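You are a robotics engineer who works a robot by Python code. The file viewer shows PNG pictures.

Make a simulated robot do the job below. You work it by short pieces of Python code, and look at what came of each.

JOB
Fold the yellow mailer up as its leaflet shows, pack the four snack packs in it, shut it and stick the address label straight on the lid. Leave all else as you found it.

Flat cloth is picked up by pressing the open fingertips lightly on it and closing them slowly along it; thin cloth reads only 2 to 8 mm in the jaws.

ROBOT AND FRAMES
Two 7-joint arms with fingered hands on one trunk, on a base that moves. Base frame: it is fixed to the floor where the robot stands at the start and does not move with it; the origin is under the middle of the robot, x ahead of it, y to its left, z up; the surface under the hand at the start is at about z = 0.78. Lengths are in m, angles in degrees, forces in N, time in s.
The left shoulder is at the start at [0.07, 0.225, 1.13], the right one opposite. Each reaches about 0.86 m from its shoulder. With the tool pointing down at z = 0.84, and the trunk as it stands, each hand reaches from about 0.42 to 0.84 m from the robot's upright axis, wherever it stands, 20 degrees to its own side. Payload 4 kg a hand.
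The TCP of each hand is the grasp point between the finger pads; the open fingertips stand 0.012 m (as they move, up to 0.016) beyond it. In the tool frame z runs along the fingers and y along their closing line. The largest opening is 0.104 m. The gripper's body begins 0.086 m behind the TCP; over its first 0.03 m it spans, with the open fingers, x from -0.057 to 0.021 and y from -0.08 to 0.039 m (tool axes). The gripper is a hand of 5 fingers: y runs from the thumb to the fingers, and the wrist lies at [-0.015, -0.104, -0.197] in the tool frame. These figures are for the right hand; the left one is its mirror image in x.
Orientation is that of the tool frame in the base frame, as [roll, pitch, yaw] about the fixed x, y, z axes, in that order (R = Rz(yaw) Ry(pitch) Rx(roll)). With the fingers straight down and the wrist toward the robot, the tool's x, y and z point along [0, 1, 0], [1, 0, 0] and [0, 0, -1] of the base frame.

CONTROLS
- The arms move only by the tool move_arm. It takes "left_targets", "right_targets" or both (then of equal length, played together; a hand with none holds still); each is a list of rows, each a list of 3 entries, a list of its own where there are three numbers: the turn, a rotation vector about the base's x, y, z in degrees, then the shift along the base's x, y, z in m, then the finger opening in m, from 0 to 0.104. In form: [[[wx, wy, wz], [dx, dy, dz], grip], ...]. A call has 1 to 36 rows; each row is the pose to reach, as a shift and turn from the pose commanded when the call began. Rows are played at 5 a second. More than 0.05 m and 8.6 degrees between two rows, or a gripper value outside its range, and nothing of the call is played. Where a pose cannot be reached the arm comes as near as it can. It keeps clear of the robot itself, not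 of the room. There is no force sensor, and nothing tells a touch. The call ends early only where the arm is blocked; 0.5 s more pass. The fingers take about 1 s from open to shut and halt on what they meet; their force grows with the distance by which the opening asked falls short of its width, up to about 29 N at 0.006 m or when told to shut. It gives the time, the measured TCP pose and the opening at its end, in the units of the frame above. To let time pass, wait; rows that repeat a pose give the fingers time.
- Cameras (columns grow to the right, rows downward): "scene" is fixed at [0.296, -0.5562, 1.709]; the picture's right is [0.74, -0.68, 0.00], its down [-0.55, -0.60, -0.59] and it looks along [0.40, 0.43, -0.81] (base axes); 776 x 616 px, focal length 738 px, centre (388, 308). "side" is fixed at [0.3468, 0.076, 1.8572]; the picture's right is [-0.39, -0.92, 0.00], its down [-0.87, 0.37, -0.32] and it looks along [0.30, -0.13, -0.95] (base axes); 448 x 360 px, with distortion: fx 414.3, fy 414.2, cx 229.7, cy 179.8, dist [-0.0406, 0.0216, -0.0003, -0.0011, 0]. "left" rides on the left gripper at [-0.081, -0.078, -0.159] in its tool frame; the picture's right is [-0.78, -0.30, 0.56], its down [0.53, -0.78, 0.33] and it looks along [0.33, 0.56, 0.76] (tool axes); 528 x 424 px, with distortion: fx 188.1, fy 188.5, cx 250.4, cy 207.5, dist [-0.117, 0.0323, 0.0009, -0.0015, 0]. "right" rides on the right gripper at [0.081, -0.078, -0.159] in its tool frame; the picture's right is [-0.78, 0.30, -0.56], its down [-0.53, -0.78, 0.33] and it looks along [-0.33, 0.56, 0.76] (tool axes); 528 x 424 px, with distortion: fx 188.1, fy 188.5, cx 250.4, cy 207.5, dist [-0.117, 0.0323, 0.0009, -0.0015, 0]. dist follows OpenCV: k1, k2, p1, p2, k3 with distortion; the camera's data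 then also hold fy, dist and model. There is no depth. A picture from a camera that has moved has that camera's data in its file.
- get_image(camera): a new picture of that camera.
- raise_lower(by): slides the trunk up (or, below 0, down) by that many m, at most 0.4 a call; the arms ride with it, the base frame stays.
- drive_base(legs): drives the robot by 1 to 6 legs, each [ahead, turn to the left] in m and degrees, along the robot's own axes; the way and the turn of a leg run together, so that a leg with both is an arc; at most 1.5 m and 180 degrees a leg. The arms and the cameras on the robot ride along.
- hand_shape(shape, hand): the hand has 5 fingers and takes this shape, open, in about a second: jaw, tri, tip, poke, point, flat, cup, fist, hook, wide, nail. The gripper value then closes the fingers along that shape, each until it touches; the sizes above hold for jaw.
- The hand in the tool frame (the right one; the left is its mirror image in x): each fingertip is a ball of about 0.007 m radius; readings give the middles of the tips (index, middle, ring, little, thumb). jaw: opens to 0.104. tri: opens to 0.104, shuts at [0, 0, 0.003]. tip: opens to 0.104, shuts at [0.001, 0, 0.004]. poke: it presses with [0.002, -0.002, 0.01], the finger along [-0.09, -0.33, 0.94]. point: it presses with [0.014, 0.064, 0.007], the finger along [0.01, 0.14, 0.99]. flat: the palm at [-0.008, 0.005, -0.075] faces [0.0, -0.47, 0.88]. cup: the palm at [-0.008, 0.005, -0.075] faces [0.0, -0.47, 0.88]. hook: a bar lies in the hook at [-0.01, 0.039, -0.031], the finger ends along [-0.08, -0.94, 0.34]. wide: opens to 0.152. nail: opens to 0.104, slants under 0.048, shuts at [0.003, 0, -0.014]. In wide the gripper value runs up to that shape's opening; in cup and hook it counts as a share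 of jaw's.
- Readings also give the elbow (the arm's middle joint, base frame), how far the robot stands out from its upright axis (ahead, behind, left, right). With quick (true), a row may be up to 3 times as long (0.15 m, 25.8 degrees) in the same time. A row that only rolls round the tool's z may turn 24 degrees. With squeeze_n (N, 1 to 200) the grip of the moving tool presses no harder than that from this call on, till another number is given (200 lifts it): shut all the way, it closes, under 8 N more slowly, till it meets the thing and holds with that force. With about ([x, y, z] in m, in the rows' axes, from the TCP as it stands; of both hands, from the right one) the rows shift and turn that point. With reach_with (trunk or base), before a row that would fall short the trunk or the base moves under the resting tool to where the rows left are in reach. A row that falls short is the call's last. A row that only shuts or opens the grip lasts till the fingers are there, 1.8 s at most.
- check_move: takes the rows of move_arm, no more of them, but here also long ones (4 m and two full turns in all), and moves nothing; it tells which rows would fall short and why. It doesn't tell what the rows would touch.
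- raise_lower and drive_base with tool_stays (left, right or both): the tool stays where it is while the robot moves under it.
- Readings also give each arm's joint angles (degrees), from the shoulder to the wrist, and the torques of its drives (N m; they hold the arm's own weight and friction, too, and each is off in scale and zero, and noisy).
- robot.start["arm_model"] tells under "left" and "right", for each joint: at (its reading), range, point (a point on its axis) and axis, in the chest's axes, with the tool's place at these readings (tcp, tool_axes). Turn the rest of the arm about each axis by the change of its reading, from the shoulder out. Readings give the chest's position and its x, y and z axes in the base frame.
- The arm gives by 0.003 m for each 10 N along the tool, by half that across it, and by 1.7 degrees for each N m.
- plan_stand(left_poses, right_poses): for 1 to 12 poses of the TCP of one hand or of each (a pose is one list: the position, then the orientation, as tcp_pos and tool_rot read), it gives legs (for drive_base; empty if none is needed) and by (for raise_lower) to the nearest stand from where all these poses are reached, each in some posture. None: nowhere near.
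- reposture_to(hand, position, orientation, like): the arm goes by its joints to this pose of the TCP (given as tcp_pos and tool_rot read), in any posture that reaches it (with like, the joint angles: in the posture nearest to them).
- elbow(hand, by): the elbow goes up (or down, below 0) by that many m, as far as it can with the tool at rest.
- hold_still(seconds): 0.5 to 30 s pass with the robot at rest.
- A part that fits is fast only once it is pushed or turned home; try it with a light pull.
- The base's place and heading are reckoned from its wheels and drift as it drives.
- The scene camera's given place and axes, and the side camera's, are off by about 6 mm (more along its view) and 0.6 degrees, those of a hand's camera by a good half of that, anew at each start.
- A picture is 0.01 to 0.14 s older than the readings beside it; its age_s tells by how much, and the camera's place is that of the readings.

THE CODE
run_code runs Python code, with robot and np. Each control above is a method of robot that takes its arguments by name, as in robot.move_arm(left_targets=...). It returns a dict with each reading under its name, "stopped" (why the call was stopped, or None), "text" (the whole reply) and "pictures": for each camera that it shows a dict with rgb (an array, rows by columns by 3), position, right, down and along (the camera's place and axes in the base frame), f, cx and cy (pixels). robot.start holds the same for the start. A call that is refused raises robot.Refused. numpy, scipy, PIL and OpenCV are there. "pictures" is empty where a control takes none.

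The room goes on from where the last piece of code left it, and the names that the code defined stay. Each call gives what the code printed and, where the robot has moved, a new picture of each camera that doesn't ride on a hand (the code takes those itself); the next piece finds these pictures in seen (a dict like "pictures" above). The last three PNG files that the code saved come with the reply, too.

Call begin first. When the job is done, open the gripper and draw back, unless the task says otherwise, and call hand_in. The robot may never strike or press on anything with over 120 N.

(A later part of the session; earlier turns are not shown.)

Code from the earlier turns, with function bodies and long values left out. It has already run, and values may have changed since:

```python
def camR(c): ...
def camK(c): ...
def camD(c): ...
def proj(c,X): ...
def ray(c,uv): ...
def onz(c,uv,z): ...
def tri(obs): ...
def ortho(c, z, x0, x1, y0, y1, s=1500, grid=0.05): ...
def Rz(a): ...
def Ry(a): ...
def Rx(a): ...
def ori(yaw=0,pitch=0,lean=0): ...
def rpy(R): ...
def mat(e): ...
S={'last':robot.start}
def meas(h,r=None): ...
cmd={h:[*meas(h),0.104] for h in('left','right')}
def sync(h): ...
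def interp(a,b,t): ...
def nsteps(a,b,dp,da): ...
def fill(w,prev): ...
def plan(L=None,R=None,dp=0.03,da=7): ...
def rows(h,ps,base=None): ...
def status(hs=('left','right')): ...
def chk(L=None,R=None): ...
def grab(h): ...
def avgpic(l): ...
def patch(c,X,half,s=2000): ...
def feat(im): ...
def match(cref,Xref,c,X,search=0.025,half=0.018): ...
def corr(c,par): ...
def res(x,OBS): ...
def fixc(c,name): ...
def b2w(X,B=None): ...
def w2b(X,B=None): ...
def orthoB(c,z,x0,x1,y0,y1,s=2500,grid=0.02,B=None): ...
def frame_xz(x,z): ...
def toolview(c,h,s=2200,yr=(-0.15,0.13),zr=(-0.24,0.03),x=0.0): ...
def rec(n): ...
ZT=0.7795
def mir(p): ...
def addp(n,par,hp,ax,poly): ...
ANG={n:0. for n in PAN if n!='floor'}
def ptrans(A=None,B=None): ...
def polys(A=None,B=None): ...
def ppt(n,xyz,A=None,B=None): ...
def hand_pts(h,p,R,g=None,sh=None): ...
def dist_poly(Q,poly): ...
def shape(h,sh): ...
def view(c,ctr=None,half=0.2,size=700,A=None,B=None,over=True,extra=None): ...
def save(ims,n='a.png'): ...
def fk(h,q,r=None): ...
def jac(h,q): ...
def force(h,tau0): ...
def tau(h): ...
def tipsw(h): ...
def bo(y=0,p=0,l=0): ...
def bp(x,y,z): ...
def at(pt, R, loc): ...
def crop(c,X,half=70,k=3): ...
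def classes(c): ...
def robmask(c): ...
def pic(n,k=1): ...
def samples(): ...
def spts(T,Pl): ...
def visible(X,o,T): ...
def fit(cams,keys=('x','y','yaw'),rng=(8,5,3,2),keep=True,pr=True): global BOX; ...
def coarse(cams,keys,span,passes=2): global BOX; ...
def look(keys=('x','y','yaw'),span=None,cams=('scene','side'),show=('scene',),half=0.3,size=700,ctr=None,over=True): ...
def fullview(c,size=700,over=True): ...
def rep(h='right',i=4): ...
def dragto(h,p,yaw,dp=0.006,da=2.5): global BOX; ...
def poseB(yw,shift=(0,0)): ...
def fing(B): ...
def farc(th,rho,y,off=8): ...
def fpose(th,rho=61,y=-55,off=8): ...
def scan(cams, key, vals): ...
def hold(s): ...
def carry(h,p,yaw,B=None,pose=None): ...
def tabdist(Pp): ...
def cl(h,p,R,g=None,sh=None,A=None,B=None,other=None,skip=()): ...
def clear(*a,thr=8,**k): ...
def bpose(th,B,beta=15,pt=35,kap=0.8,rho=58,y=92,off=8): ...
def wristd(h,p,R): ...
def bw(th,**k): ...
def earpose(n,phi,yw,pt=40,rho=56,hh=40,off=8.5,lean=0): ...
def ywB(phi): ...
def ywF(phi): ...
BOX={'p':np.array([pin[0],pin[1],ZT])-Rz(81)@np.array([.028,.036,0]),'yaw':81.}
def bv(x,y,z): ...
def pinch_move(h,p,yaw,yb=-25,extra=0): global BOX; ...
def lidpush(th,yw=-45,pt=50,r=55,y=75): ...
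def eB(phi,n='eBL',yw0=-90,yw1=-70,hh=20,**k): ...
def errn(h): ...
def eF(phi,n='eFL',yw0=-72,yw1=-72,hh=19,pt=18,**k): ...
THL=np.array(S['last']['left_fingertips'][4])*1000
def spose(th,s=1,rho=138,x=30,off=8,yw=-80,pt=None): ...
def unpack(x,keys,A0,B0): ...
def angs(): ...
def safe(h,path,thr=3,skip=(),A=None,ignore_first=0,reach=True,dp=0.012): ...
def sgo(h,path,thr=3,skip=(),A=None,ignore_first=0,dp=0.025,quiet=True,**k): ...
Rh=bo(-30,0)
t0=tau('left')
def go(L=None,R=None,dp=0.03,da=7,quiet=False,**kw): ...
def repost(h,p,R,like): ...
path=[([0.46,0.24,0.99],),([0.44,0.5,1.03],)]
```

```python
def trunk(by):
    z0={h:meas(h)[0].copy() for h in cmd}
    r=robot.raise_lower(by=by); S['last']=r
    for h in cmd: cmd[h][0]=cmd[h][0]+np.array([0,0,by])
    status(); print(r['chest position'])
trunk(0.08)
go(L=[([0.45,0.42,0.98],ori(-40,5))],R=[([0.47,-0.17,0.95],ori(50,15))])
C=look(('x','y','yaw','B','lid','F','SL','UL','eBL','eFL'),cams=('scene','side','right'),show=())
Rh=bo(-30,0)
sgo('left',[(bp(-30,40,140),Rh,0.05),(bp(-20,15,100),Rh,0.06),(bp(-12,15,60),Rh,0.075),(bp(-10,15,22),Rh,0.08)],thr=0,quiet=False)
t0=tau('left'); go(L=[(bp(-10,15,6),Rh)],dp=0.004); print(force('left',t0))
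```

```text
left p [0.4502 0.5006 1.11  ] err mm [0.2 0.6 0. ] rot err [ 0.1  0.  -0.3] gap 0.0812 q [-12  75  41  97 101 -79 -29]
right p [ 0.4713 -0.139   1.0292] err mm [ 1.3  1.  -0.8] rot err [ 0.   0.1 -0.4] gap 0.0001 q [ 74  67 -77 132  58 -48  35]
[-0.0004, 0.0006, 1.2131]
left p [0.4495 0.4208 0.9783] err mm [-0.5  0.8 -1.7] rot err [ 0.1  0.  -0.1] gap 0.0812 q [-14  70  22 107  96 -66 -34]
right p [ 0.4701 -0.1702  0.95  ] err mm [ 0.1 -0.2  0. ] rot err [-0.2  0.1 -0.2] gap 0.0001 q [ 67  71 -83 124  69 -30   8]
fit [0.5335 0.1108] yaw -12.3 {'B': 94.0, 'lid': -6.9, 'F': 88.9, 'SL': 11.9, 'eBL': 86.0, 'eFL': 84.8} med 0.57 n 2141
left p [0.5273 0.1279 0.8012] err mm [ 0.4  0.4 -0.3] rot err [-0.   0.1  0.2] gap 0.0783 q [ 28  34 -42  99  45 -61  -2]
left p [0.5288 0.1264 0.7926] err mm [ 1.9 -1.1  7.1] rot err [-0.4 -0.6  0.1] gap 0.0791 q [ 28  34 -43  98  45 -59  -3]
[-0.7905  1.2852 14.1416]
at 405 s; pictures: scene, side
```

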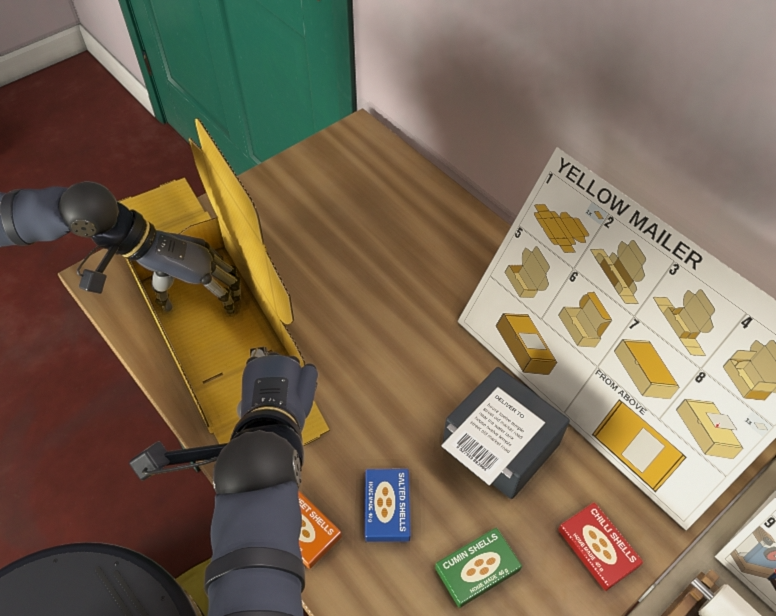

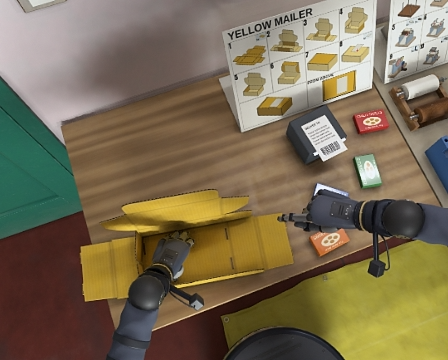

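```python
ANG.update(B=90,lid=-2)
def fold_ear(h,n,f,top=124):
    global t0
    t0=tau(h)
    for phi in(5,20,35,50,70,90,107,top):
        go(**{'L' if h=='left' else 'R':[f(phi,n)]},dp=0.004,quiet=True); print(phi,np.round(errn(h),1),end='; ')
        if errn(h)>4.2: raise RuntimeError('resist')
    go(**{'L' if h=='left' else 'R':[f(p,n) for p in(110,95,80,62)]},dp=0.004,quiet=True)
    C={k:pic(k) for k in('scene','side','right','left')}; ANG[n]=83; scan([C['right'],C['left'],C['side'],C['scene']],n,np.arange(60,120,1.))
    fit(list(C.values()),('x','y','yaw','B','lid','F',n),rng=(4,3,2)); return C
x=eB(-14,'eBR')
sgo('right',[(x[0]+bv(0,-50,90),x[1]),(x[0]+bv(0,-35,10),x[1]),x])
C=fold_ear('right','eBR',eB)
x=eF(-14,'eFR')
sgo('right',[(cmd['right'][0]+bv(0,-65,10),),(x[0]+bv(0,-42,10),x[1]),x],ignore_first=2)
C=fold_ear('right','eFR',eF)
save([view(C['scene'],half=0.22,size=500),fullview(C['left'],500)])
```

```text
5 1.8; 20 1.7; 35 1.8; 50 0.6; 70 2.1; 90 0.5; 107 2.6; 124 0.6; eBR [(86.0, 7.8), (119.0, 2.5)]
fit [0.5343 0.1111] yaw -12.3 {'B': 90.6, 'lid': -1.7, 'F': 90.4, 'eBR': 84.4} med 0.61 n 2101
5 1.9; 20 1.3; 35 1.1; 50 2.1; 70 1.4; 90 0.7; 107 2.2; 124 0.2; eFR [(81.0, 8.5), (91.0, 5.0), (112.0, 2.0)]
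fit [0.5342 0.1107] yaw -12.2 {'B': 90.4, 'lid': -1.4, 'F': 89.1, 'eFR': 82.4} med 0.59 n 2126
at 443 s; pictures: scene, side, a.png
```

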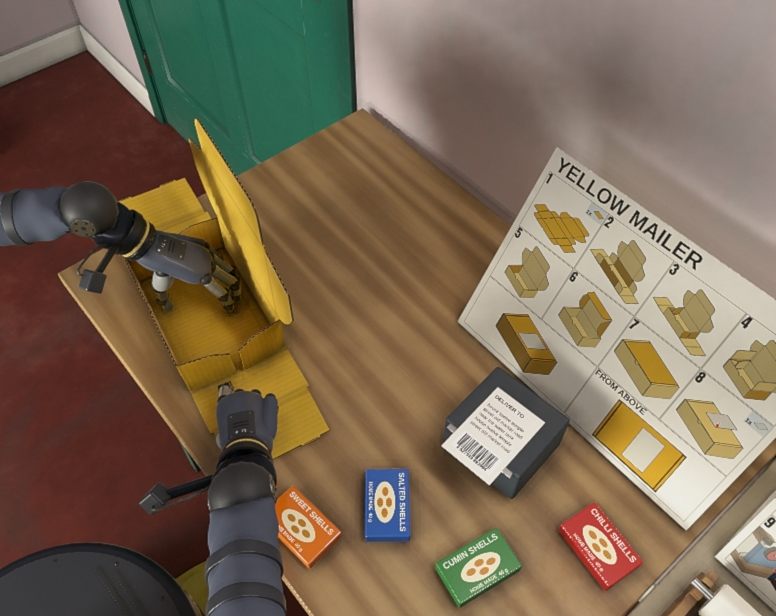

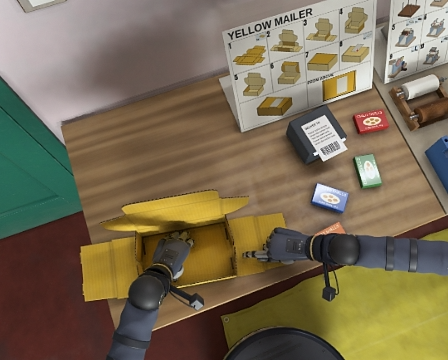

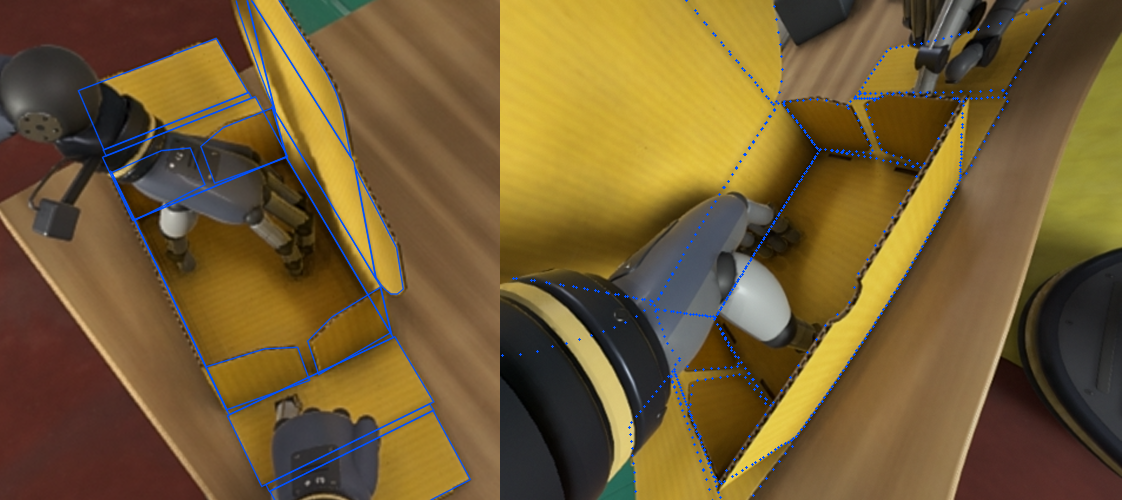

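```python
go(R=[(cmd['right'][0]+bv(0,-60,50),),([0.45,-0.2,0.95],ori(50,15))],quiet=True)
shape('right','nail'); go(R=[(None,None,0.044)],quiet=True); TH=np.array(S['last']['right_fingertips'][4])*1000
go(L=[(bp(-10,15,25),),(bp(-12,15,60),None,0.07),(bp(-25,20,112),None,0.05)],dp=0.015,quiet=True)
C=look(('x','y','yaw','F'),cams=('scene','side','left'),show=())
pinch_move('left',(0.478,0.135),-24,yb=25)
```

```text
fit [0.5342 0.1105] yaw -12.1 {'F': 87.4} med 0.57 n 1898
fit [0.4876 0.1472] yaw -11.3 {} med 0.58 n 1401
at 456 s; pictures: scene, side
```

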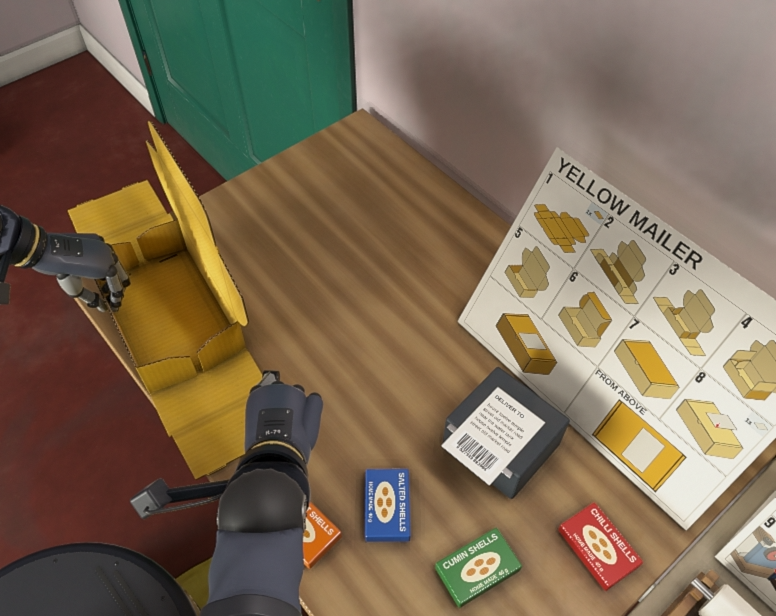

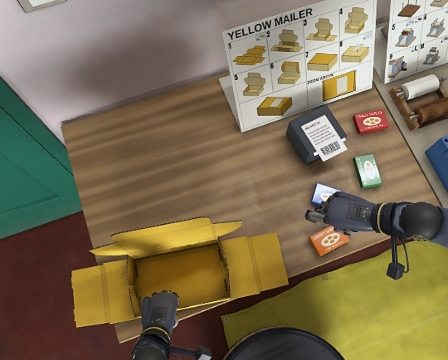

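```python
def carry_more(h,p,yaw):
    global BOX
    a='L' if h=='left' else 'R'; w=carry(h,p,yaw); tx=chk(**{a:w})
    if not tx.startswith('every'): print(tx[:200]); return
    go(**{a:w},dp=0.006,da=3,quiet=True); BOX={'p':np.array([*p,ZT]),'yaw':yaw}
    look(('x','y','yaw'),span=(12,12,25),cams=('scene','side'),show=())
carry_more('left',(0.476,0.135),-21)
go(L=[(None,None,0.035)],quiet=True); go(L=[(cmd['left'][0]+[0,0,0.055],)],quiet=True)
C=look(('x','y','yaw','B','lid','F'),span=(3,3,6,4,4,0),cams=('scene','side','left'),show=())
def pin(h,x=-10,y=15,yw=30,g=0.08,depth=6):
    global t0
    s=1 if h=='left' else -1; Rh=bo(-s*yw,0)
    sgo(h,[(bp(x-10,s*y,105),Rh,g-0.02),(bp(x-2,s*y,60),Rh,g-0.005),(bp(x,s*y,22),Rh,g)],thr=0,dp=0.02)
    t0=tau(h); go(**{'L' if h=='left' else 'R':[(bp(x,s*y,depth),Rh)]},dp=0.004,quiet=True); print('pin',force(h,t0),errn(h))
pin('left')
print(bp(-30,-256,0),bp(-69,-267,0),bp(-74,-116,0))
```

```text
fit [0.4776 0.1391] yaw -18.1 {} med 0.65 n 1418
fit [0.4771 0.1373] yaw -18.7 {'B': 92.6, 'lid': -2.1, 'F': 90.4} med 0.54 n 1855
pin [-1.8211  1.8178 17.496 ] 10.038105476971023
[ 0.3667 -0.0956  0.7795] [ 0.3262 -0.0935  0.7795] [0.3698 0.0512 0.7795]
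at 463 s; pictures: scene, side
```

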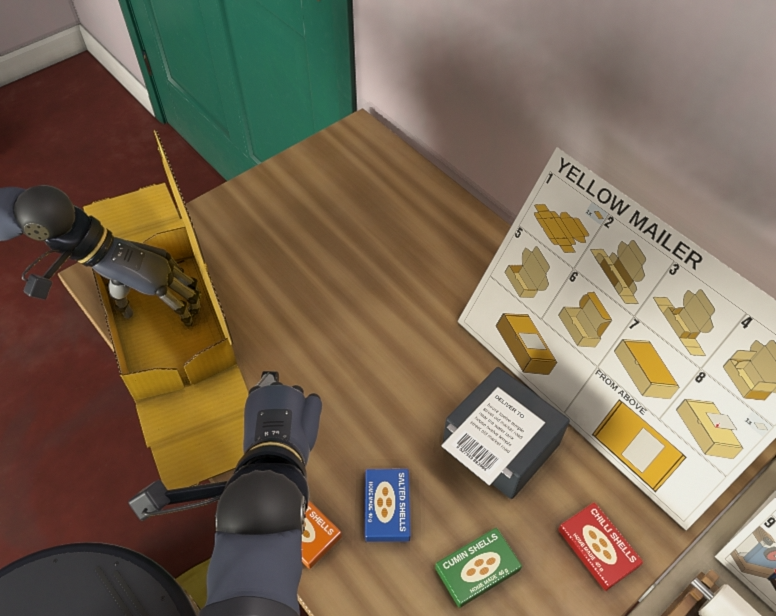

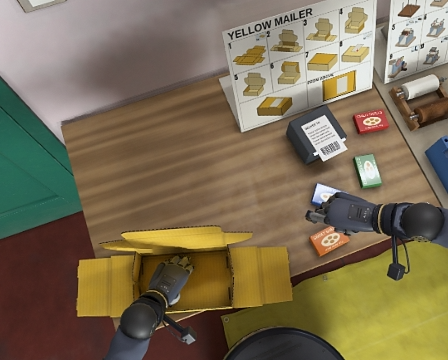

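```python
THS={1:THL,-1:TH}
def spose(th,s=1,rho=None,x=10,off=8,yw=-80,pt=None):
    rho=np.interp(th,[0,40,90],[140,137,126]) if rho is None else rho
    t=np.radians(th); P=bp(x,s*(116.5+rho*np.cos(t)+off*np.sin(t)),1.3+rho*np.sin(t)-off*np.cos(t))
    R=bo(s*yw,np.interp(th,[0,50,90],[26,24,18]) if pt is None else pt); return (at(P,R,THS[s]),R)
x=spose(0,-1,rho=168,off=11,x=-38); path=[(x[0]+[0,0,0.07],x[1]),x,spose(0,-1,off=11,x=-38)]
print([clear('right',*p,thr=8) for p in path]); print(chk(R=path+[spose(t,-1,x=-30) for t in(30,60,90)])[:150])
sgo('right',path[:1]); sgo('right',path[1:],skip=[('IR','th')],dp=0.01); t0=tau('right')
go(R=[spose(t,-1,x=xx) for t,xx in((10,-38),(20,-36),(30,-34),(45,-30),(60,-28))],dp=0.008,quiet=True); rep('right',4)
ANG.update(SR=50,rR=10,IR=10); C=look(('x','y','yaw','SR','UR'),span=(2,2,2,20,30),cams=('scene','side','left'),show=('scene','left'),half=0.22,size=480,ctr=bp(0,-100,60)); angs()
```

```text
['', 'IR:ix2=5', 'rR:ix2=7 IR:th1=2 table:ix2=7']
every row is in reach
right fingertips at the last pose, as now bent (base frame): [[0.436, 0.078, 0.923], [0.425, 0.037, 0.945], [0.436, 0.025, 0.951
F [-4.4 -2.6  0.1] tip [ -29.1 -188.6  111.6] err [0.4 1.1 0.1]
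fit [0.4782 0.1413] yaw -18.6 {'SR': 49.2} med 0.62 n 1505
{'F': 90, 'B': 93, 'lid': -2, 'eBL': 86, 'eFL': 85, 'SL': 12, 'DL': -4, 'eBR': 84, 'eFR': 82, 'SR': 49, 'rR': 11, 'IR': 11}
at 472 s; pictures: scene, side, a.png
```

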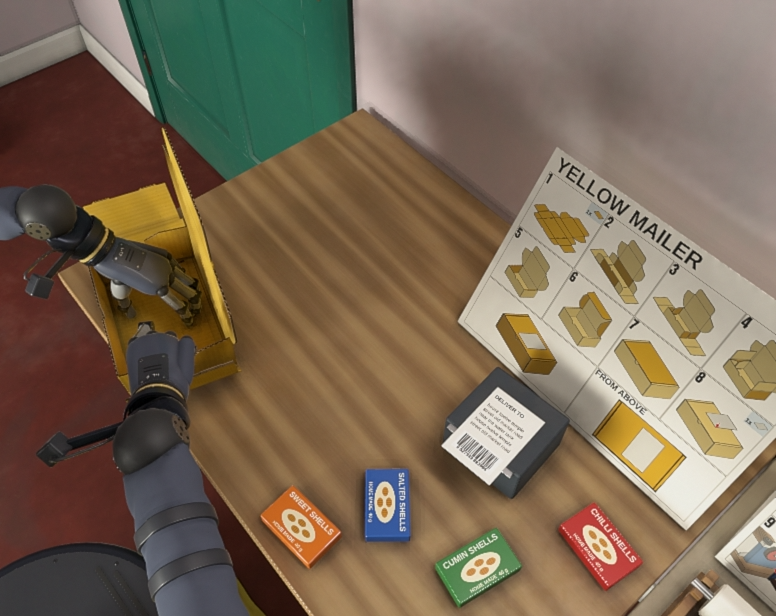

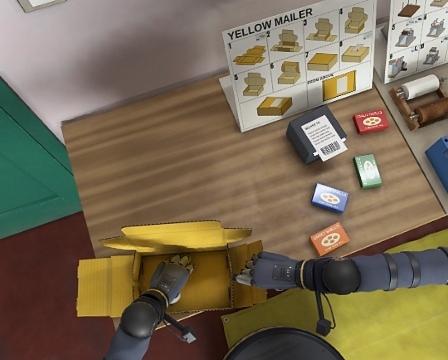

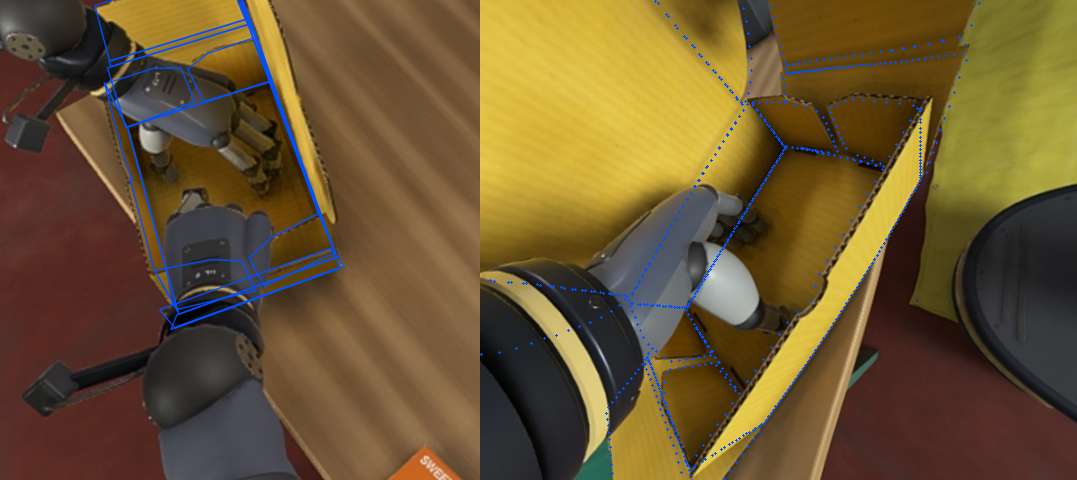

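```python
go(R=[spose(t,-1,x=-28,rho=r_) for t,r_ in((55,137),(48,141),(42,146),(36,152),(31,160),(28,180))],dp=0.008,quiet=True)
go(R=[(cmd['right'][0]+bv(0,-40,60),)],quiet=True)
ANG.update(SR=25,rR=3,IR=3); C=look(('x','y','yaw','SR','UR','B','lid'),span=(2,2,2,20,30,0,0),cams=('scene','side','left'),show=()); angs()
def unpin(h):
    s=1 if h=='left' else -1; a='L' if h=='left' else 'R'; p=w2b(cmd[h][0])*1000
    go(**{a:[(bp(p[0],p[1],25),),(bp(p[0]-2,p[1],60),None,cmd[h][2]-0.01),(bp(p[0]-15,p[1],112),None,0.05)]},dp=0.015,quiet=True)
unpin('left'); look(('x','y','yaw','F'),cams=('scene','side','left'),show=())
pinch_move('left',(0.535,0.10),-12,yb=25)
```

```text
fit [0.4773 0.1395] yaw -18.7 {'SR': 28.4, 'B': 91.6, 'lid': -2.0} med 0.63 n 1708
{'F': 90, 'B': 92, 'lid': -2, 'eBL': 86, 'eFL': 85, 'SL': 12, 'DL': -4, 'eBR': 84, 'eFR': 82, 'SR': 28, 'rR': -2, 'IR': -2}
fit [0.4768 0.138 ] yaw -18.7 {'F': 87.2} med 0.58 n 1809
fit [0.5406 0.1101] yaw -2.7 {} med 0.56 n 1385
at 486 s; pictures: scene, side
```

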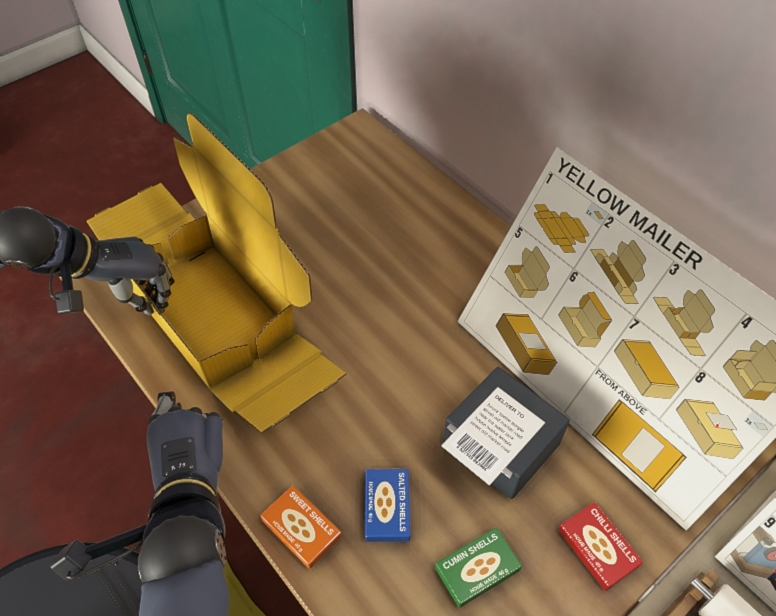

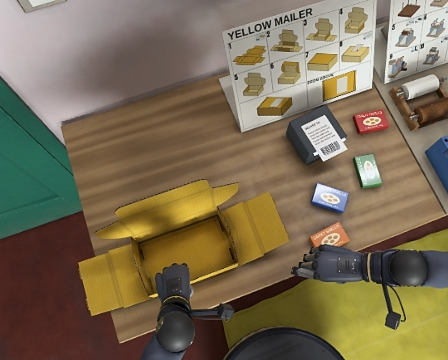

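```python
go(R=[([0.44,-0.24,0.98],ori(55,20))],quiet=True)
carry_more('left',(0.535,0.065),0)
go(L=[(None,None,0.035)],quiet=True); go(L=[(cmd['left'][0]+[0,0,0.055],)],quiet=True)
C=look(('x','y','yaw','B','lid','F','SL','UL','SR','UR'),span=(3,3,6,4,4,0,0,0,0,0),cams=('scene','side','left'),show=()); angs()
def sidept(Sa,U,r,off=8.):
    # (u,z) of a ball on the outer face of the inner panel, r mm from the rim
    d=lambda a:np.array([np.cos(np.radians(a)),np.sin(np.radians(a))])
    return np.array([116.5,1.3])+73.5*d(Sa)+7*d(Sa+U/2)+r*d(Sa+U)+off*d(Sa+U-90)
def jawpose(s,f,pt,g,x=-12,yw=90):
    # finger tips at f=(u,z)
    R=bo(-s*yw,pt); half=g*500+7; return (at(bp(x,s*f[0],f[1]),R,[0,half,4]),R,g)
def thumb_of(f,pt,g): L=g*1000+13.5; return np.array(f)+L*np.array([np.cos(np.radians(pt)),-np.sin(np.radians(pt))])
def from2(s,f,t,**k):
    d=np.array(t)-np.array(f); return jawpose(s,f,np.degrees(np.arctan2(-d[1],d[0])),max(0,(np.linalg.norm(d)-13.5)/1000),**k)
for Sa,U in((55,0),(70,15),(80,28),(90,40),(90,60),(90,75)):
    f=sidept(Sa,U,45); A={'SR':Sa,'rR':U/2,'IR':U/2}
    for pt,g in((45,0.09),):
        w=jawpose(-1,f,pt,g); print(Sa,U,np.round(f),np.round(thumb_of(f,pt,g)),clear('right',*w,sh='jaw',A=A,other=(bp(-10,45,14),bo(-30,0),0.08,'jaw')))
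for U,r,tz in((75,45,38),(90,46,40),(110,48,42),(135,46,42),(155,42,42),(170,38,40),(180,36,40)):
    f=sidept(90,U,r); w=from2(-1,f,(124.7,tz)); A={'SR':90,'rR':U/2,'IR':U/2,'eBR':90,'eFR':90}
    print(U,np.round(f),'g %.3f'%w[2],'pt %.0f'%np.degrees(np.arctan2(f[1]-tz,124.7-f[0])),clear('right',*w,sh='jaw',A=A,other=(bp(-10,45,14),bo(-30,0),0.08,'jaw'),thr=4))
```

```text
fit [0.537  0.0701] yaw 3.3 {} med 0.58 n 1375
fit [0.5348 0.0709] yaw 3.0 {'B': 95.2, 'lid': -9.1, 'F': 89.1, 'SL': 14.6, 'SR': 27.1} med 0.48 n 1847
{'F': 89, 'B': 95, 'lid': -9, 'eBL': 86, 'eFL': 85, 'SL': 15, 'rL': -2, 'IL': -2, 'DL': -4, 'eBR': 84, 'eFR': 82, 'SR': 27, 'rR': -2, 'IR': -2}
55 0 [195. 100.] [268.  26.] IR:mi1=-8
70 15 [155. 121.] [228.  48.] IR:mi2=-0
80 28 [122. 126.] [196.  53.] IR:mi2=-0
90 40 [ 91. 121.] [164.  48.] IR:mi2=-0
90 60 [ 78. 110.] [151.  37.] IR:mi2=-0
90 75 [ 71. 100.] [144.  27.] IR:mi2=-0
75 [ 71. 100.] g 0.068 pt 49 SR:th2=1 IR:mi2=-0
90 [66. 88.] g 0.063 pt 39 SR:th2=1 IR:mi2=-0
110 [63. 70.] g 0.054 pt 24 SR:th2=1 IR:mi2=-0
135 [72. 51.] g 0.040 pt 9 SR:th2=1 IR:ix2=-0
155 [85. 42.] g 0.027 pt -1 eFR:th2=4 SR:th2=0 IR:mi2=-1
170 [95. 39.] g 0.016 pt -1 eFR:th2=3 SR:th2=-0 IR:mi2=-2
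180 [102.  39.] g 0.010 pt -3 eBR:mi2=0 eFR:mi2=1 SR:th2=-0 IR:mi2=-3
at 493 s; pictures: scene, side
```

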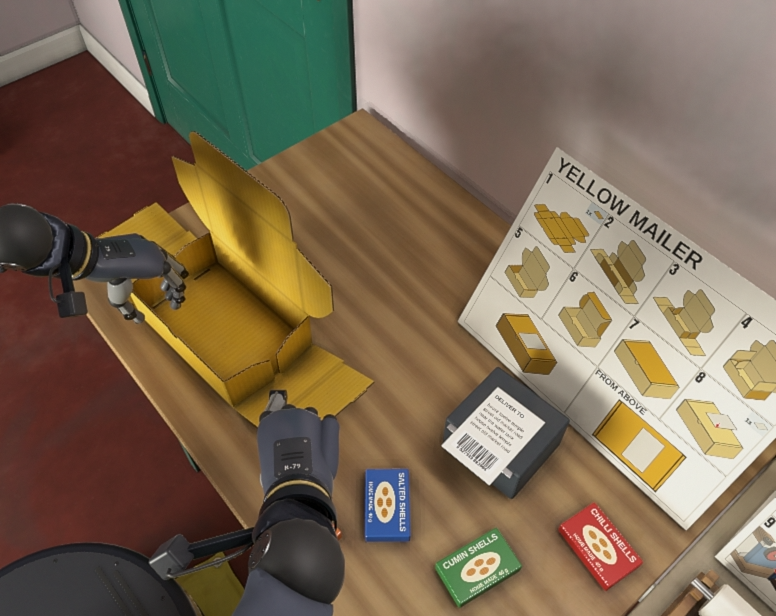

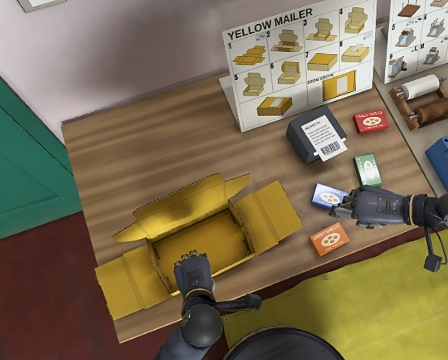

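```python
ANG.update(B=90,lid=-3,rL=0,IL=0,rR=0,IR=0,SR=26,SL=13)
pin('left',y=40,depth=7.5)
C=look(('x','y','yaw','B','lid','F','SR'),cams=('scene','side','left'),show=())
path=[(spose(20,-1,rho=180,x=-15)[0]+[0,0,0.03],spose(20,-1)[1]),spose(18,-1,rho=175,x=-15),spose(20,-1,rho=155,x=-15),spose(24,-1,x=-15)]
sgo('right',path,thr=1,skip=[('IR','th')],dp=0.015); t0=tau('right')
go(R=[spose(t,-1,x=-15) for t in(35,50,65,80)],dp=0.008,quiet=True); rep('right',4)
ANG.update(SR=66,rR=14,IR=14); C=look(('x','y','yaw','SR','UR','B','lid'),span=(2,2,2,12,20,0,0),cams=('scene','side','left'),show=('scene','left'),half=0.2,size=520,ctr=bp(0,-80,60)); angs()
```

```text
pin [-1.3175  1.8979 12.3649] 7.655406716838529
fit [0.5347 0.0714] yaw 3.1 {'B': 89.1, 'lid': -0.7, 'F': 89.1, 'SR': 25.6} med 0.51 n 1690
clear: [(18, 'IR:mi1=-0')] ... [(18, 'IR:mi1=-0')]
Traceback (most recent call last):
  File "code63", line 6, in <module>
    sgo('right',path,thr=1,skip=[('IR','th')],dp=0.015); t0=tau('right')
    ~~~^^^^^^^^^^^^^^^^^^^^^^^^^^^^^^^^^^^^^^^^^^^^^^^^
  File "code53", line 13, in sgo
    if not safe(h,path,thr,skip,A,ignore_first): raise RuntimeError('unsafe path')
                                                 ^^^^^^^^^^^^^^^^^^^^^^^^^^^^^^^^^
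RuntimeError: unsafe path
at 496 s; pictures: scene, side
```

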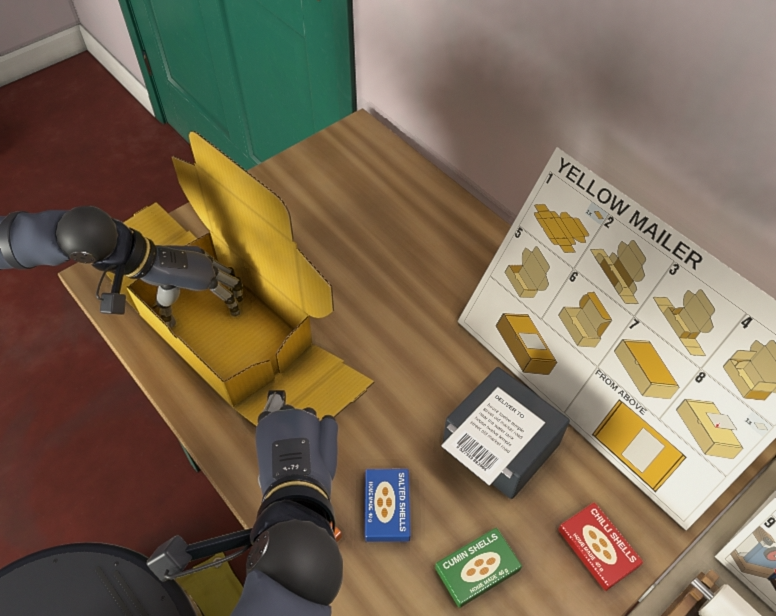

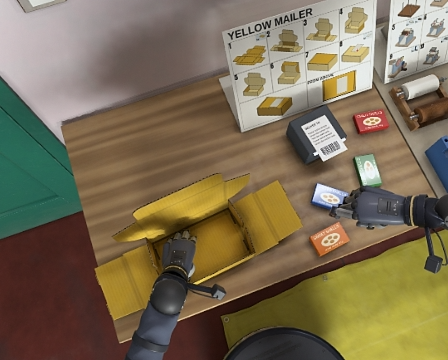

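```python
path=[(spose(23,-1,rho=180,x=-15)[0]+[0,0,0.03],spose(20,-1)[1]),spose(22,-1,rho=175,x=-15),spose(23,-1,rho=155,x=-15),spose(25,-1,x=-15)]
sgo('right',path,thr=-1,skip=[('IR','th')],dp=0.015); t0=tau('right')
go(R=[spose(t,-1,x=-15) for t in(35,50,65,80)],dp=0.008,quiet=True); rep('right',4)
ANG.update(SR=66,rR=14,IR=14); C=look(('x','y','yaw','SR','UR','B','lid'),span=(2,2,2,12,20,0,0),cams=('scene','side','left'),show=('scene','left'),half=0.2,size=520,ctr=bp(0,-80,60)); angs()
```

```text
F [-3.1 -3.4  1.6] tip [ -14.8 -147.4  126.4] err [-0.4 -0.9  1.4]
fit [0.5339 0.073 ] yaw 2.8 {'SR': 74.9, 'B': 86.5, 'lid': 0.6} med 0.54 n 1344
{'F': 89, 'B': 86, 'lid': 1, 'eBL': 86, 'eFL': 85, 'SL': 13, 'DL': -4, 'eBR': 84, 'eFR': 82, 'SR': 75, 'rR': 6, 'IR': 6}
at 505 s; pictures: scene, side, a.png
```

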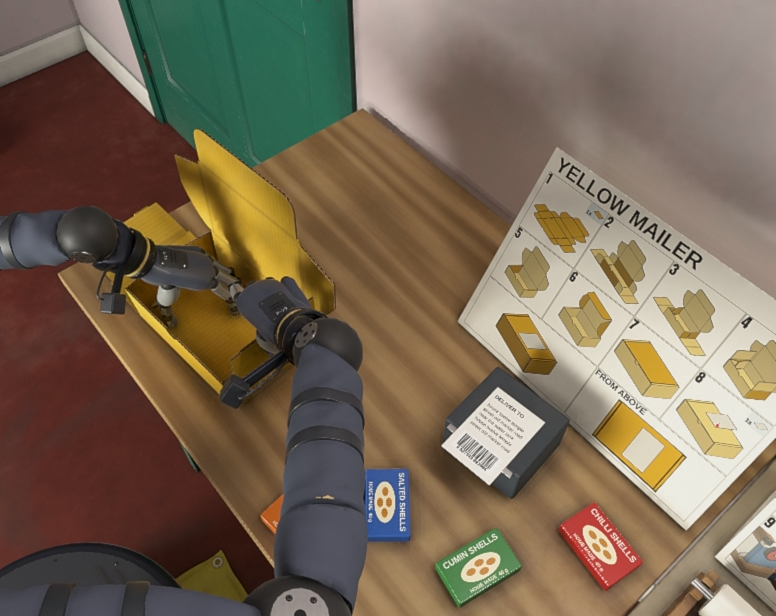

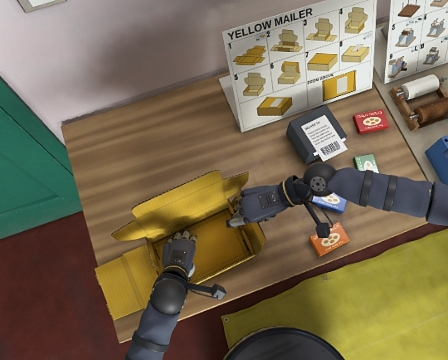

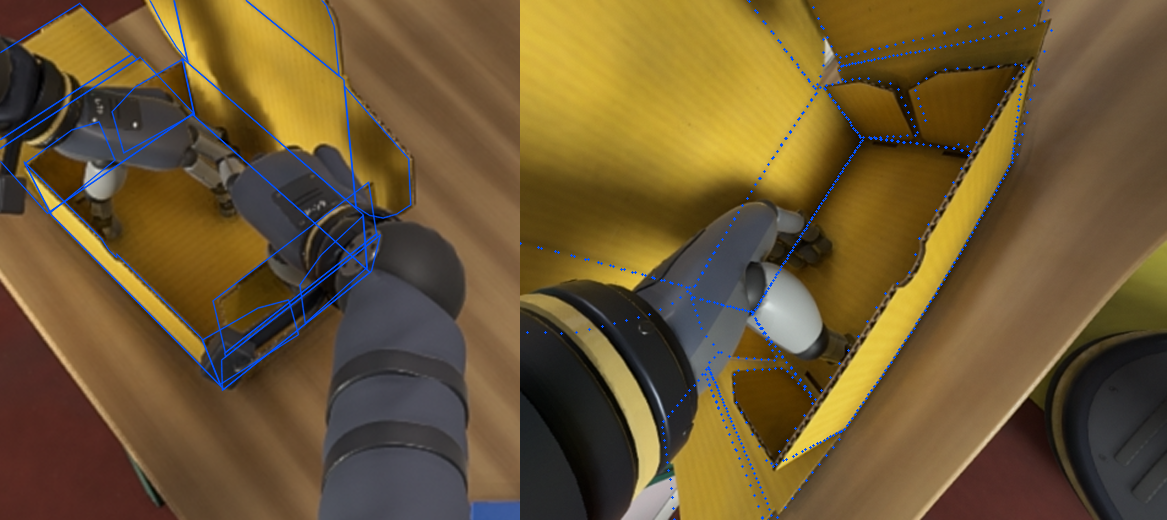

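```python
go(R=[spose(t,-1,x=-15,rho=r_) for t,r_ in((90,126),(98,124),(106,122))],dp=0.005,quiet=True); rep('right',4)
ANG.update(SR=88,rR=20,IR=20); C=look(('x','y','yaw','SR','UR','B','lid','eBR','eFR'),span=(2,2,2,6,20,0,0,0,0),cams=('scene','side','left'),show=()); angs()
im=fullview(C['left'],520,over=False)
go(R=[spose(t,-1,x=-15,rho=r_) for t,r_ in((96,127),(85,134),(74,142),(64,150),(56,162),(52,185))],dp=0.008,quiet=True)
ANG.update(SR=55,rR=3,IR=3); C=look(('x','y','yaw','SR','UR','B','lid','eBR','eFR'),span=(2,2,2,15,20,0,0,0,0),cams=('scene','side','left'),show=()); angs()
save([im,view(C['scene'],half=0.2,size=520)])
```

```text
F [-3.7 -6.2  2.3] tip [-15.7 -91.4 120. ] err [-0.3 -1.2  0.4]
fit [0.5343 0.071 ] yaw 2.9 {'SR': 96.0, 'B': 87.3, 'lid': -0.4, 'eBR': 91.9, 'eFR': 88.6} med 0.50 n 1330
{'F': 89, 'B': 87, 'eBL': 86, 'eFL': 85, 'SL': 13, 'DL': -4, 'eBR': 92, 'eFR': 89, 'SR': 96, 'rR': 18, 'IR': 18}
fit [0.5344 0.0716] yaw 2.9 {'SR': 66.5, 'B': 86.7, 'lid': 0.5, 'eBR': 86.7, 'eFR': 86.2} med 0.52 n 1626
{'F': 89, 'B': 87, 'eBL': 86, 'eFL': 85, 'SL': 13, 'DL': -4, 'eBR': 87, 'eFR': 86, 'SR': 67, 'rR': -3, 'IR': -3}
at 513 s; pictures: scene, side, a.png
```

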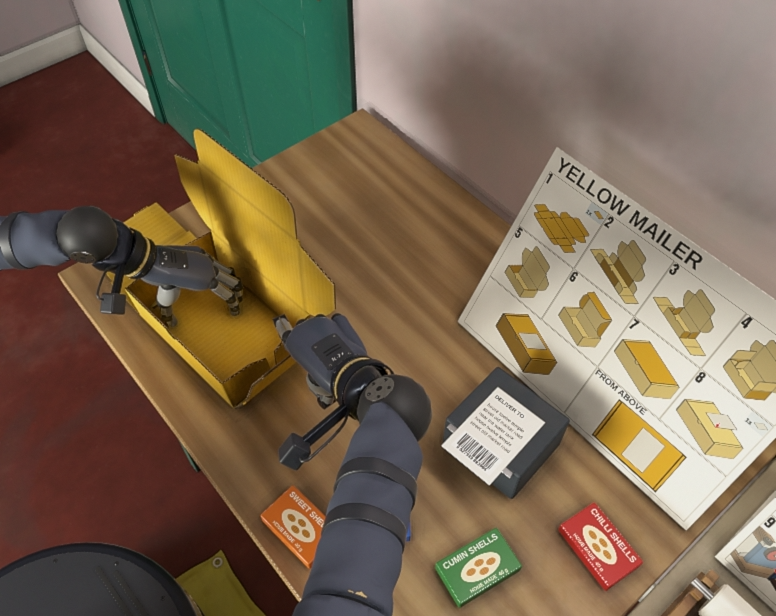

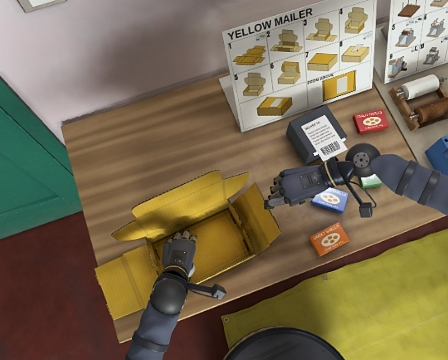

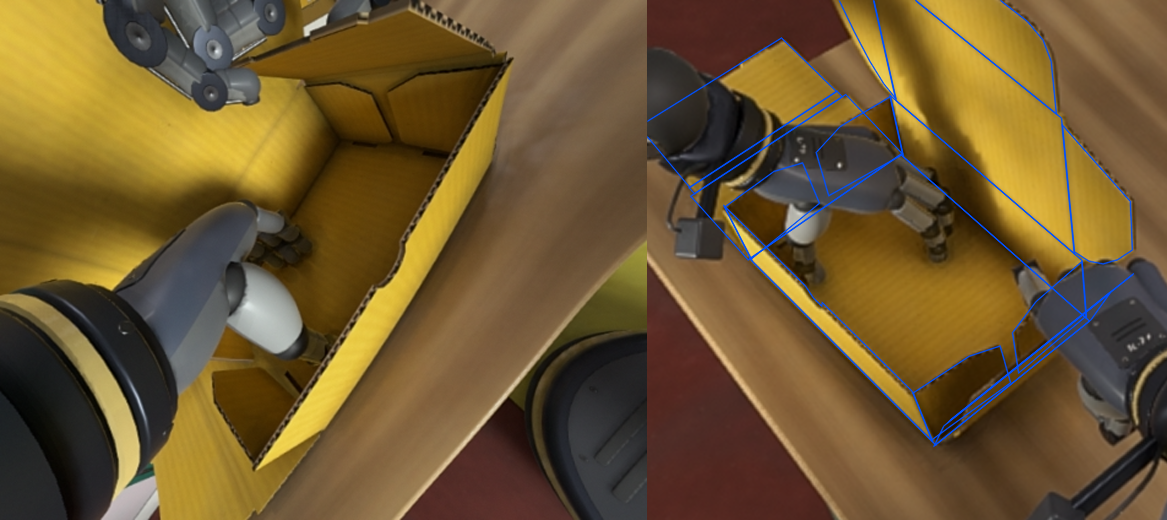

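```python
ANG.update(SR=62,rR=2,IR=2)
unpin('left'); sgo('left',[(bp(-40,80,150),),(bp(-20,260,150),bo(-65,20))])
go(R=[(cmd['right'][0]+bv(-20,0,70),)],quiet=True); shape('right','jaw'); shape('left','nail'); go(L=[(None,None,0.044)],R=[(None,None,0.05)],quiet=True)
THL=np.array(S['last']['left_fingertips'][4])*1000; THS[1]=THL
sgo('right',[(bp(-40,-130,200),bo(50,10)),(bp(-30,-40,170),bo(30,0))])
look(('x','y','yaw','B','lid','F','SL','UL'),cams=('scene','side','right'),show=()); angs()
pin('right',y=40,depth=7)
look(('x','y','yaw','B','lid','F','SL','UL'),cams=('scene','side','right'),show=()); angs()
```

```text
fit [0.5354 0.0683] yaw 3.0 {'B': 92.8, 'lid': -7.5, 'F': 86.8, 'SL': 14.3} med 0.55 n 1519
{'F': 87, 'B': 93, 'lid': -7, 'eBL': 86, 'eFL': 85, 'SL': 14, 'DL': -4, 'eBR': 87, 'eFR': 86, 'SR': 62, 'rR': 2, 'IR': 2}
pin [-0.129  -1.9191 14.9898] 7.10296941578554
fit [0.5361 0.0673] yaw 3.0 {'B': 93.7, 'lid': -8.5, 'F': 86.8, 'SL': 10.4} med 0.49 n 1596
{'F': 87, 'B': 94, 'lid': -9, 'eBL': 86, 'eFL': 85, 'SL': 10, 'rL': 3, 'IL': 3, 'DL': -4, 'eBR': 87, 'eFR': 86, 'SR': 62, 'rR': 2, 'IR': 2}
at 529 s; pictures: scene, side
```

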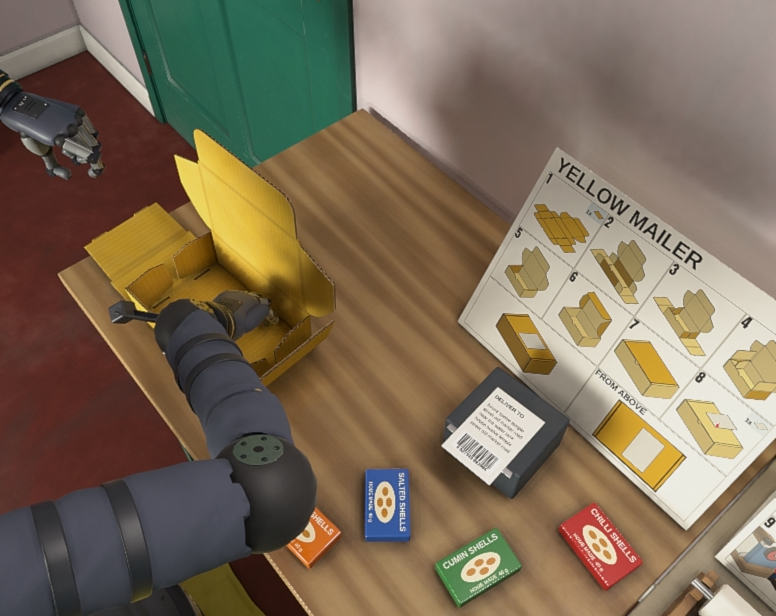

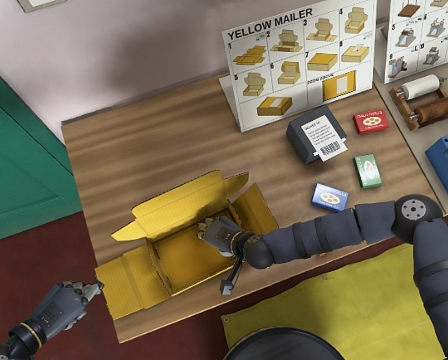

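```python
ANG.update(B=87,lid=0,SL=12,rL=2,IL=2)
k=dict(x=-15,yw=-75)
path=[(spose(11,1,rho=180,**k)[0]+[0,0,0.04],spose(11,1,**k)[1]),spose(10,1,rho=175,**k),spose(11,1,rho=155,**k),spose(13,1,**k)]
print(chk(L=path+[spose(t,1,**k) for t in(40,70,105)])[:150])
sgo('left',path,thr=-1,skip=[('IL','th')],dp=0.015); t0=tau('left')
go(L=[spose(t,1,**k) for t in(22,35,50,65,80)],dp=0.008,quiet=True); rep('left',4)
ANG.update(SL=70,rL=10,IL=10); C=look(('x','y','yaw','SL','UL'),span=(2,2,2,12,20),cams=('scene','side','right'),show=()); angs()
im=view(C['scene'],half=0.2,size=520,ctr=bp(0,50,60))
go(L=[spose(t,1,rho=r_,**k) for t,r_ in((90,126),(98,124),(105,122))],dp=0.005,quiet=True); rep('left',4)
im2=view(pic('scene'),half=0.2,size=520,ctr=bp(0,50,60),over=False)
go(L=[spose(t,1,rho=r_,**k) for t,r_ in((96,127),(85,134),(74,142),(64,150),(56,162),(52,185))],dp=0.008,quiet=True)
ANG.update(SL=60,rL=3,IL=3); C=look(('x','y','yaw','SL','UL','eBL','eFL'),span=(2,2,2,15,20,0,0),cams=('scene','side','right'),show=()); angs()
save([im,im2,view(C['scene'],half=0.2,size=520,ctr=bp(0,50,60))])
```

```text
every row is in reach
left fingertips at the last pose, as now bent (base frame): [[0.534, 0.104, 0.922], [0.531, 0.147, 0.943], [0.544, 0.157, 0.95],
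F [-3.7  3.3  2.1] tip [-14.9 146.9 126.2] err [-0.3  0.9  0.4]
fit [0.5359 0.0679] yaw 2.8 {'SL': 76.6} med 0.64 n 1618
{'F': 87, 'B': 87, 'eBL': 86, 'eFL': 85, 'SL': 77, 'rL': 5, 'IL': 5, 'DL': -4, 'eBR': 87, 'eFR': 86, 'SR': 62, 'rR': 2, 'IR': 2}
F [-4.4  7.   3.2] tip [-13.9  94.  123.4] err [0.4 1.4 0.1]
fit [0.5357 0.0684] yaw 3.1 {'SL': 75.2, 'eBL': 84.1, 'eFL': 84.5} med 0.69 n 1624
{'F': 87, 'B': 87, 'eBL': 84, 'eFL': 84, 'SL': 75, 'rL': -11, 'IL': -11, 'DL': -4, 'eBR': 87, 'eFR': 86, 'SR': 62, 'rR': 2, 'IR': 2}
at 546 s; pictures: scene, side, a.png
```

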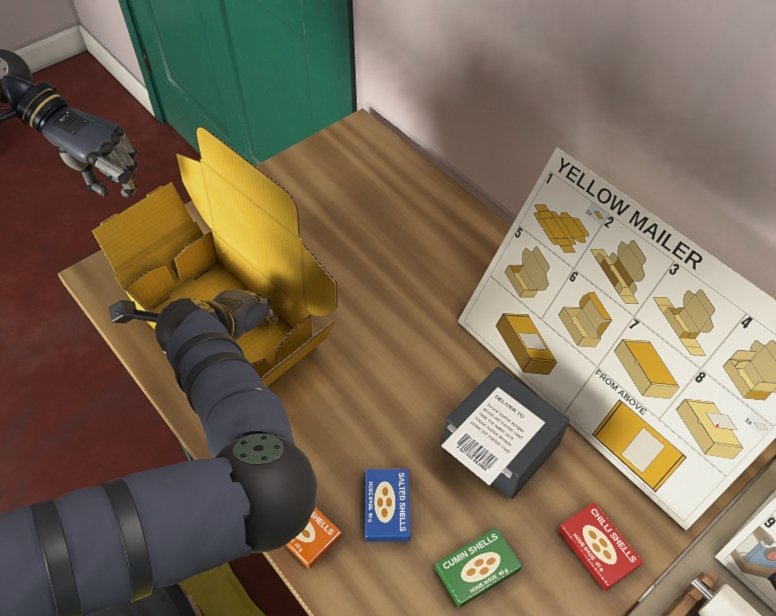

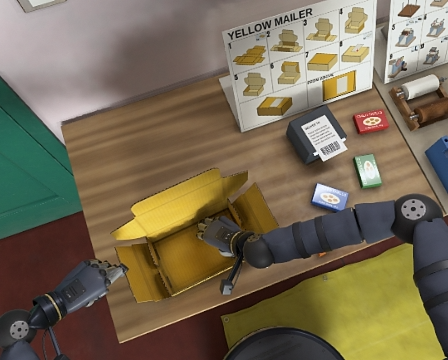

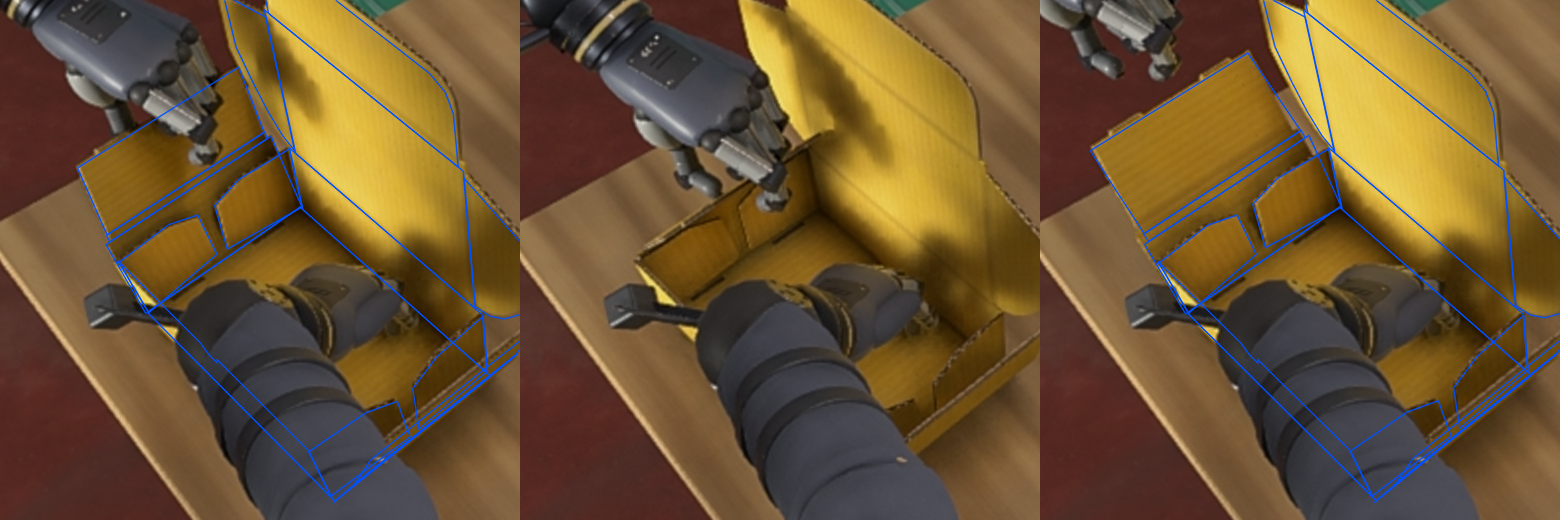

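```python
ANG.update(SL=62,rL=2,IL=2)
go(L=[(cmd['left'][0]+bv(0,60,20),)],quiet=True); shape('left','jaw'); go(L=[(None,None,0.084)],quiet=True)
YW=80
def st1(s,Sa,U,off=8,pt=48,g=0.084,r=45): return jawpose(s,sidept(Sa,U,r,off),pt,g,yw=YW)
def st2(s,U,ut=124.7,**k):
    r=np.interp(U,[75,90,110,135,155,170,180],[45,46,48,46,43,40,38]); tz=np.interp(U,[75,90,110,135,155,180],[38,40,42,42,42,40])
    return from2(s,sidept(90,U,r),(ut,tz),yw=np.interp(U,[75,135],[YW,90]),**k)
p1=[st1(1,62,4,off=45),st1(1,62,4,off=18)]; p2=[st1(1,a,u) for a,u in((66,6),(73,13),(80,24),(87,35),(90,48),(90,62))]; p3=[st2(1,u) for u in(75,90,110,135,155,180)]
print(chk(L=p1+p2+p3)[:200]); print([round(wristd('left',*w[:2]),2) for w in p1+p2+p3])
print([clear('left',*w,thr=-100) .split('hand:')[-1] for w in p3])
sgo('left',p1,thr=0,dp=0.02); t0=tau('left')
go(L=p2,dp=0.005,quiet=True); rep('left',1)
ANG.update(SL=90,rL=31,IL=31); C=look((),show=('scene','right'),half=0.16,size=520,ctr=bp(0,60,60))
```

```text
every row is in reach
left fingertips at the last pose, as now bent (base frame): [[0.514, 0.133, 0.811], [0.531, 0.132, 0.811], [0.547, 0.132, 0.815], [0.563, 0.131, 0.83], [0.515, 0.23, 0.826]]
[np.float64(0.6), np.float64(0.58), np.float64(0.57), np.float64(0.55), np.float64(0.54), np.float64(0.53), np.float64(0.53), np.float64(0.54), np.float64(0.54), np.float64(0.53), np.float64(0.51), np.float64(0.51), np.float64(0.5), np.float64(0.5)]
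['', '', '', '', '', '']
F [-0.9  3.7  2.3] tip [ -1.4  79.7 111.2] err [0.5 0.5 0.9]
at 557 s; pictures: scene, side, a.png
```

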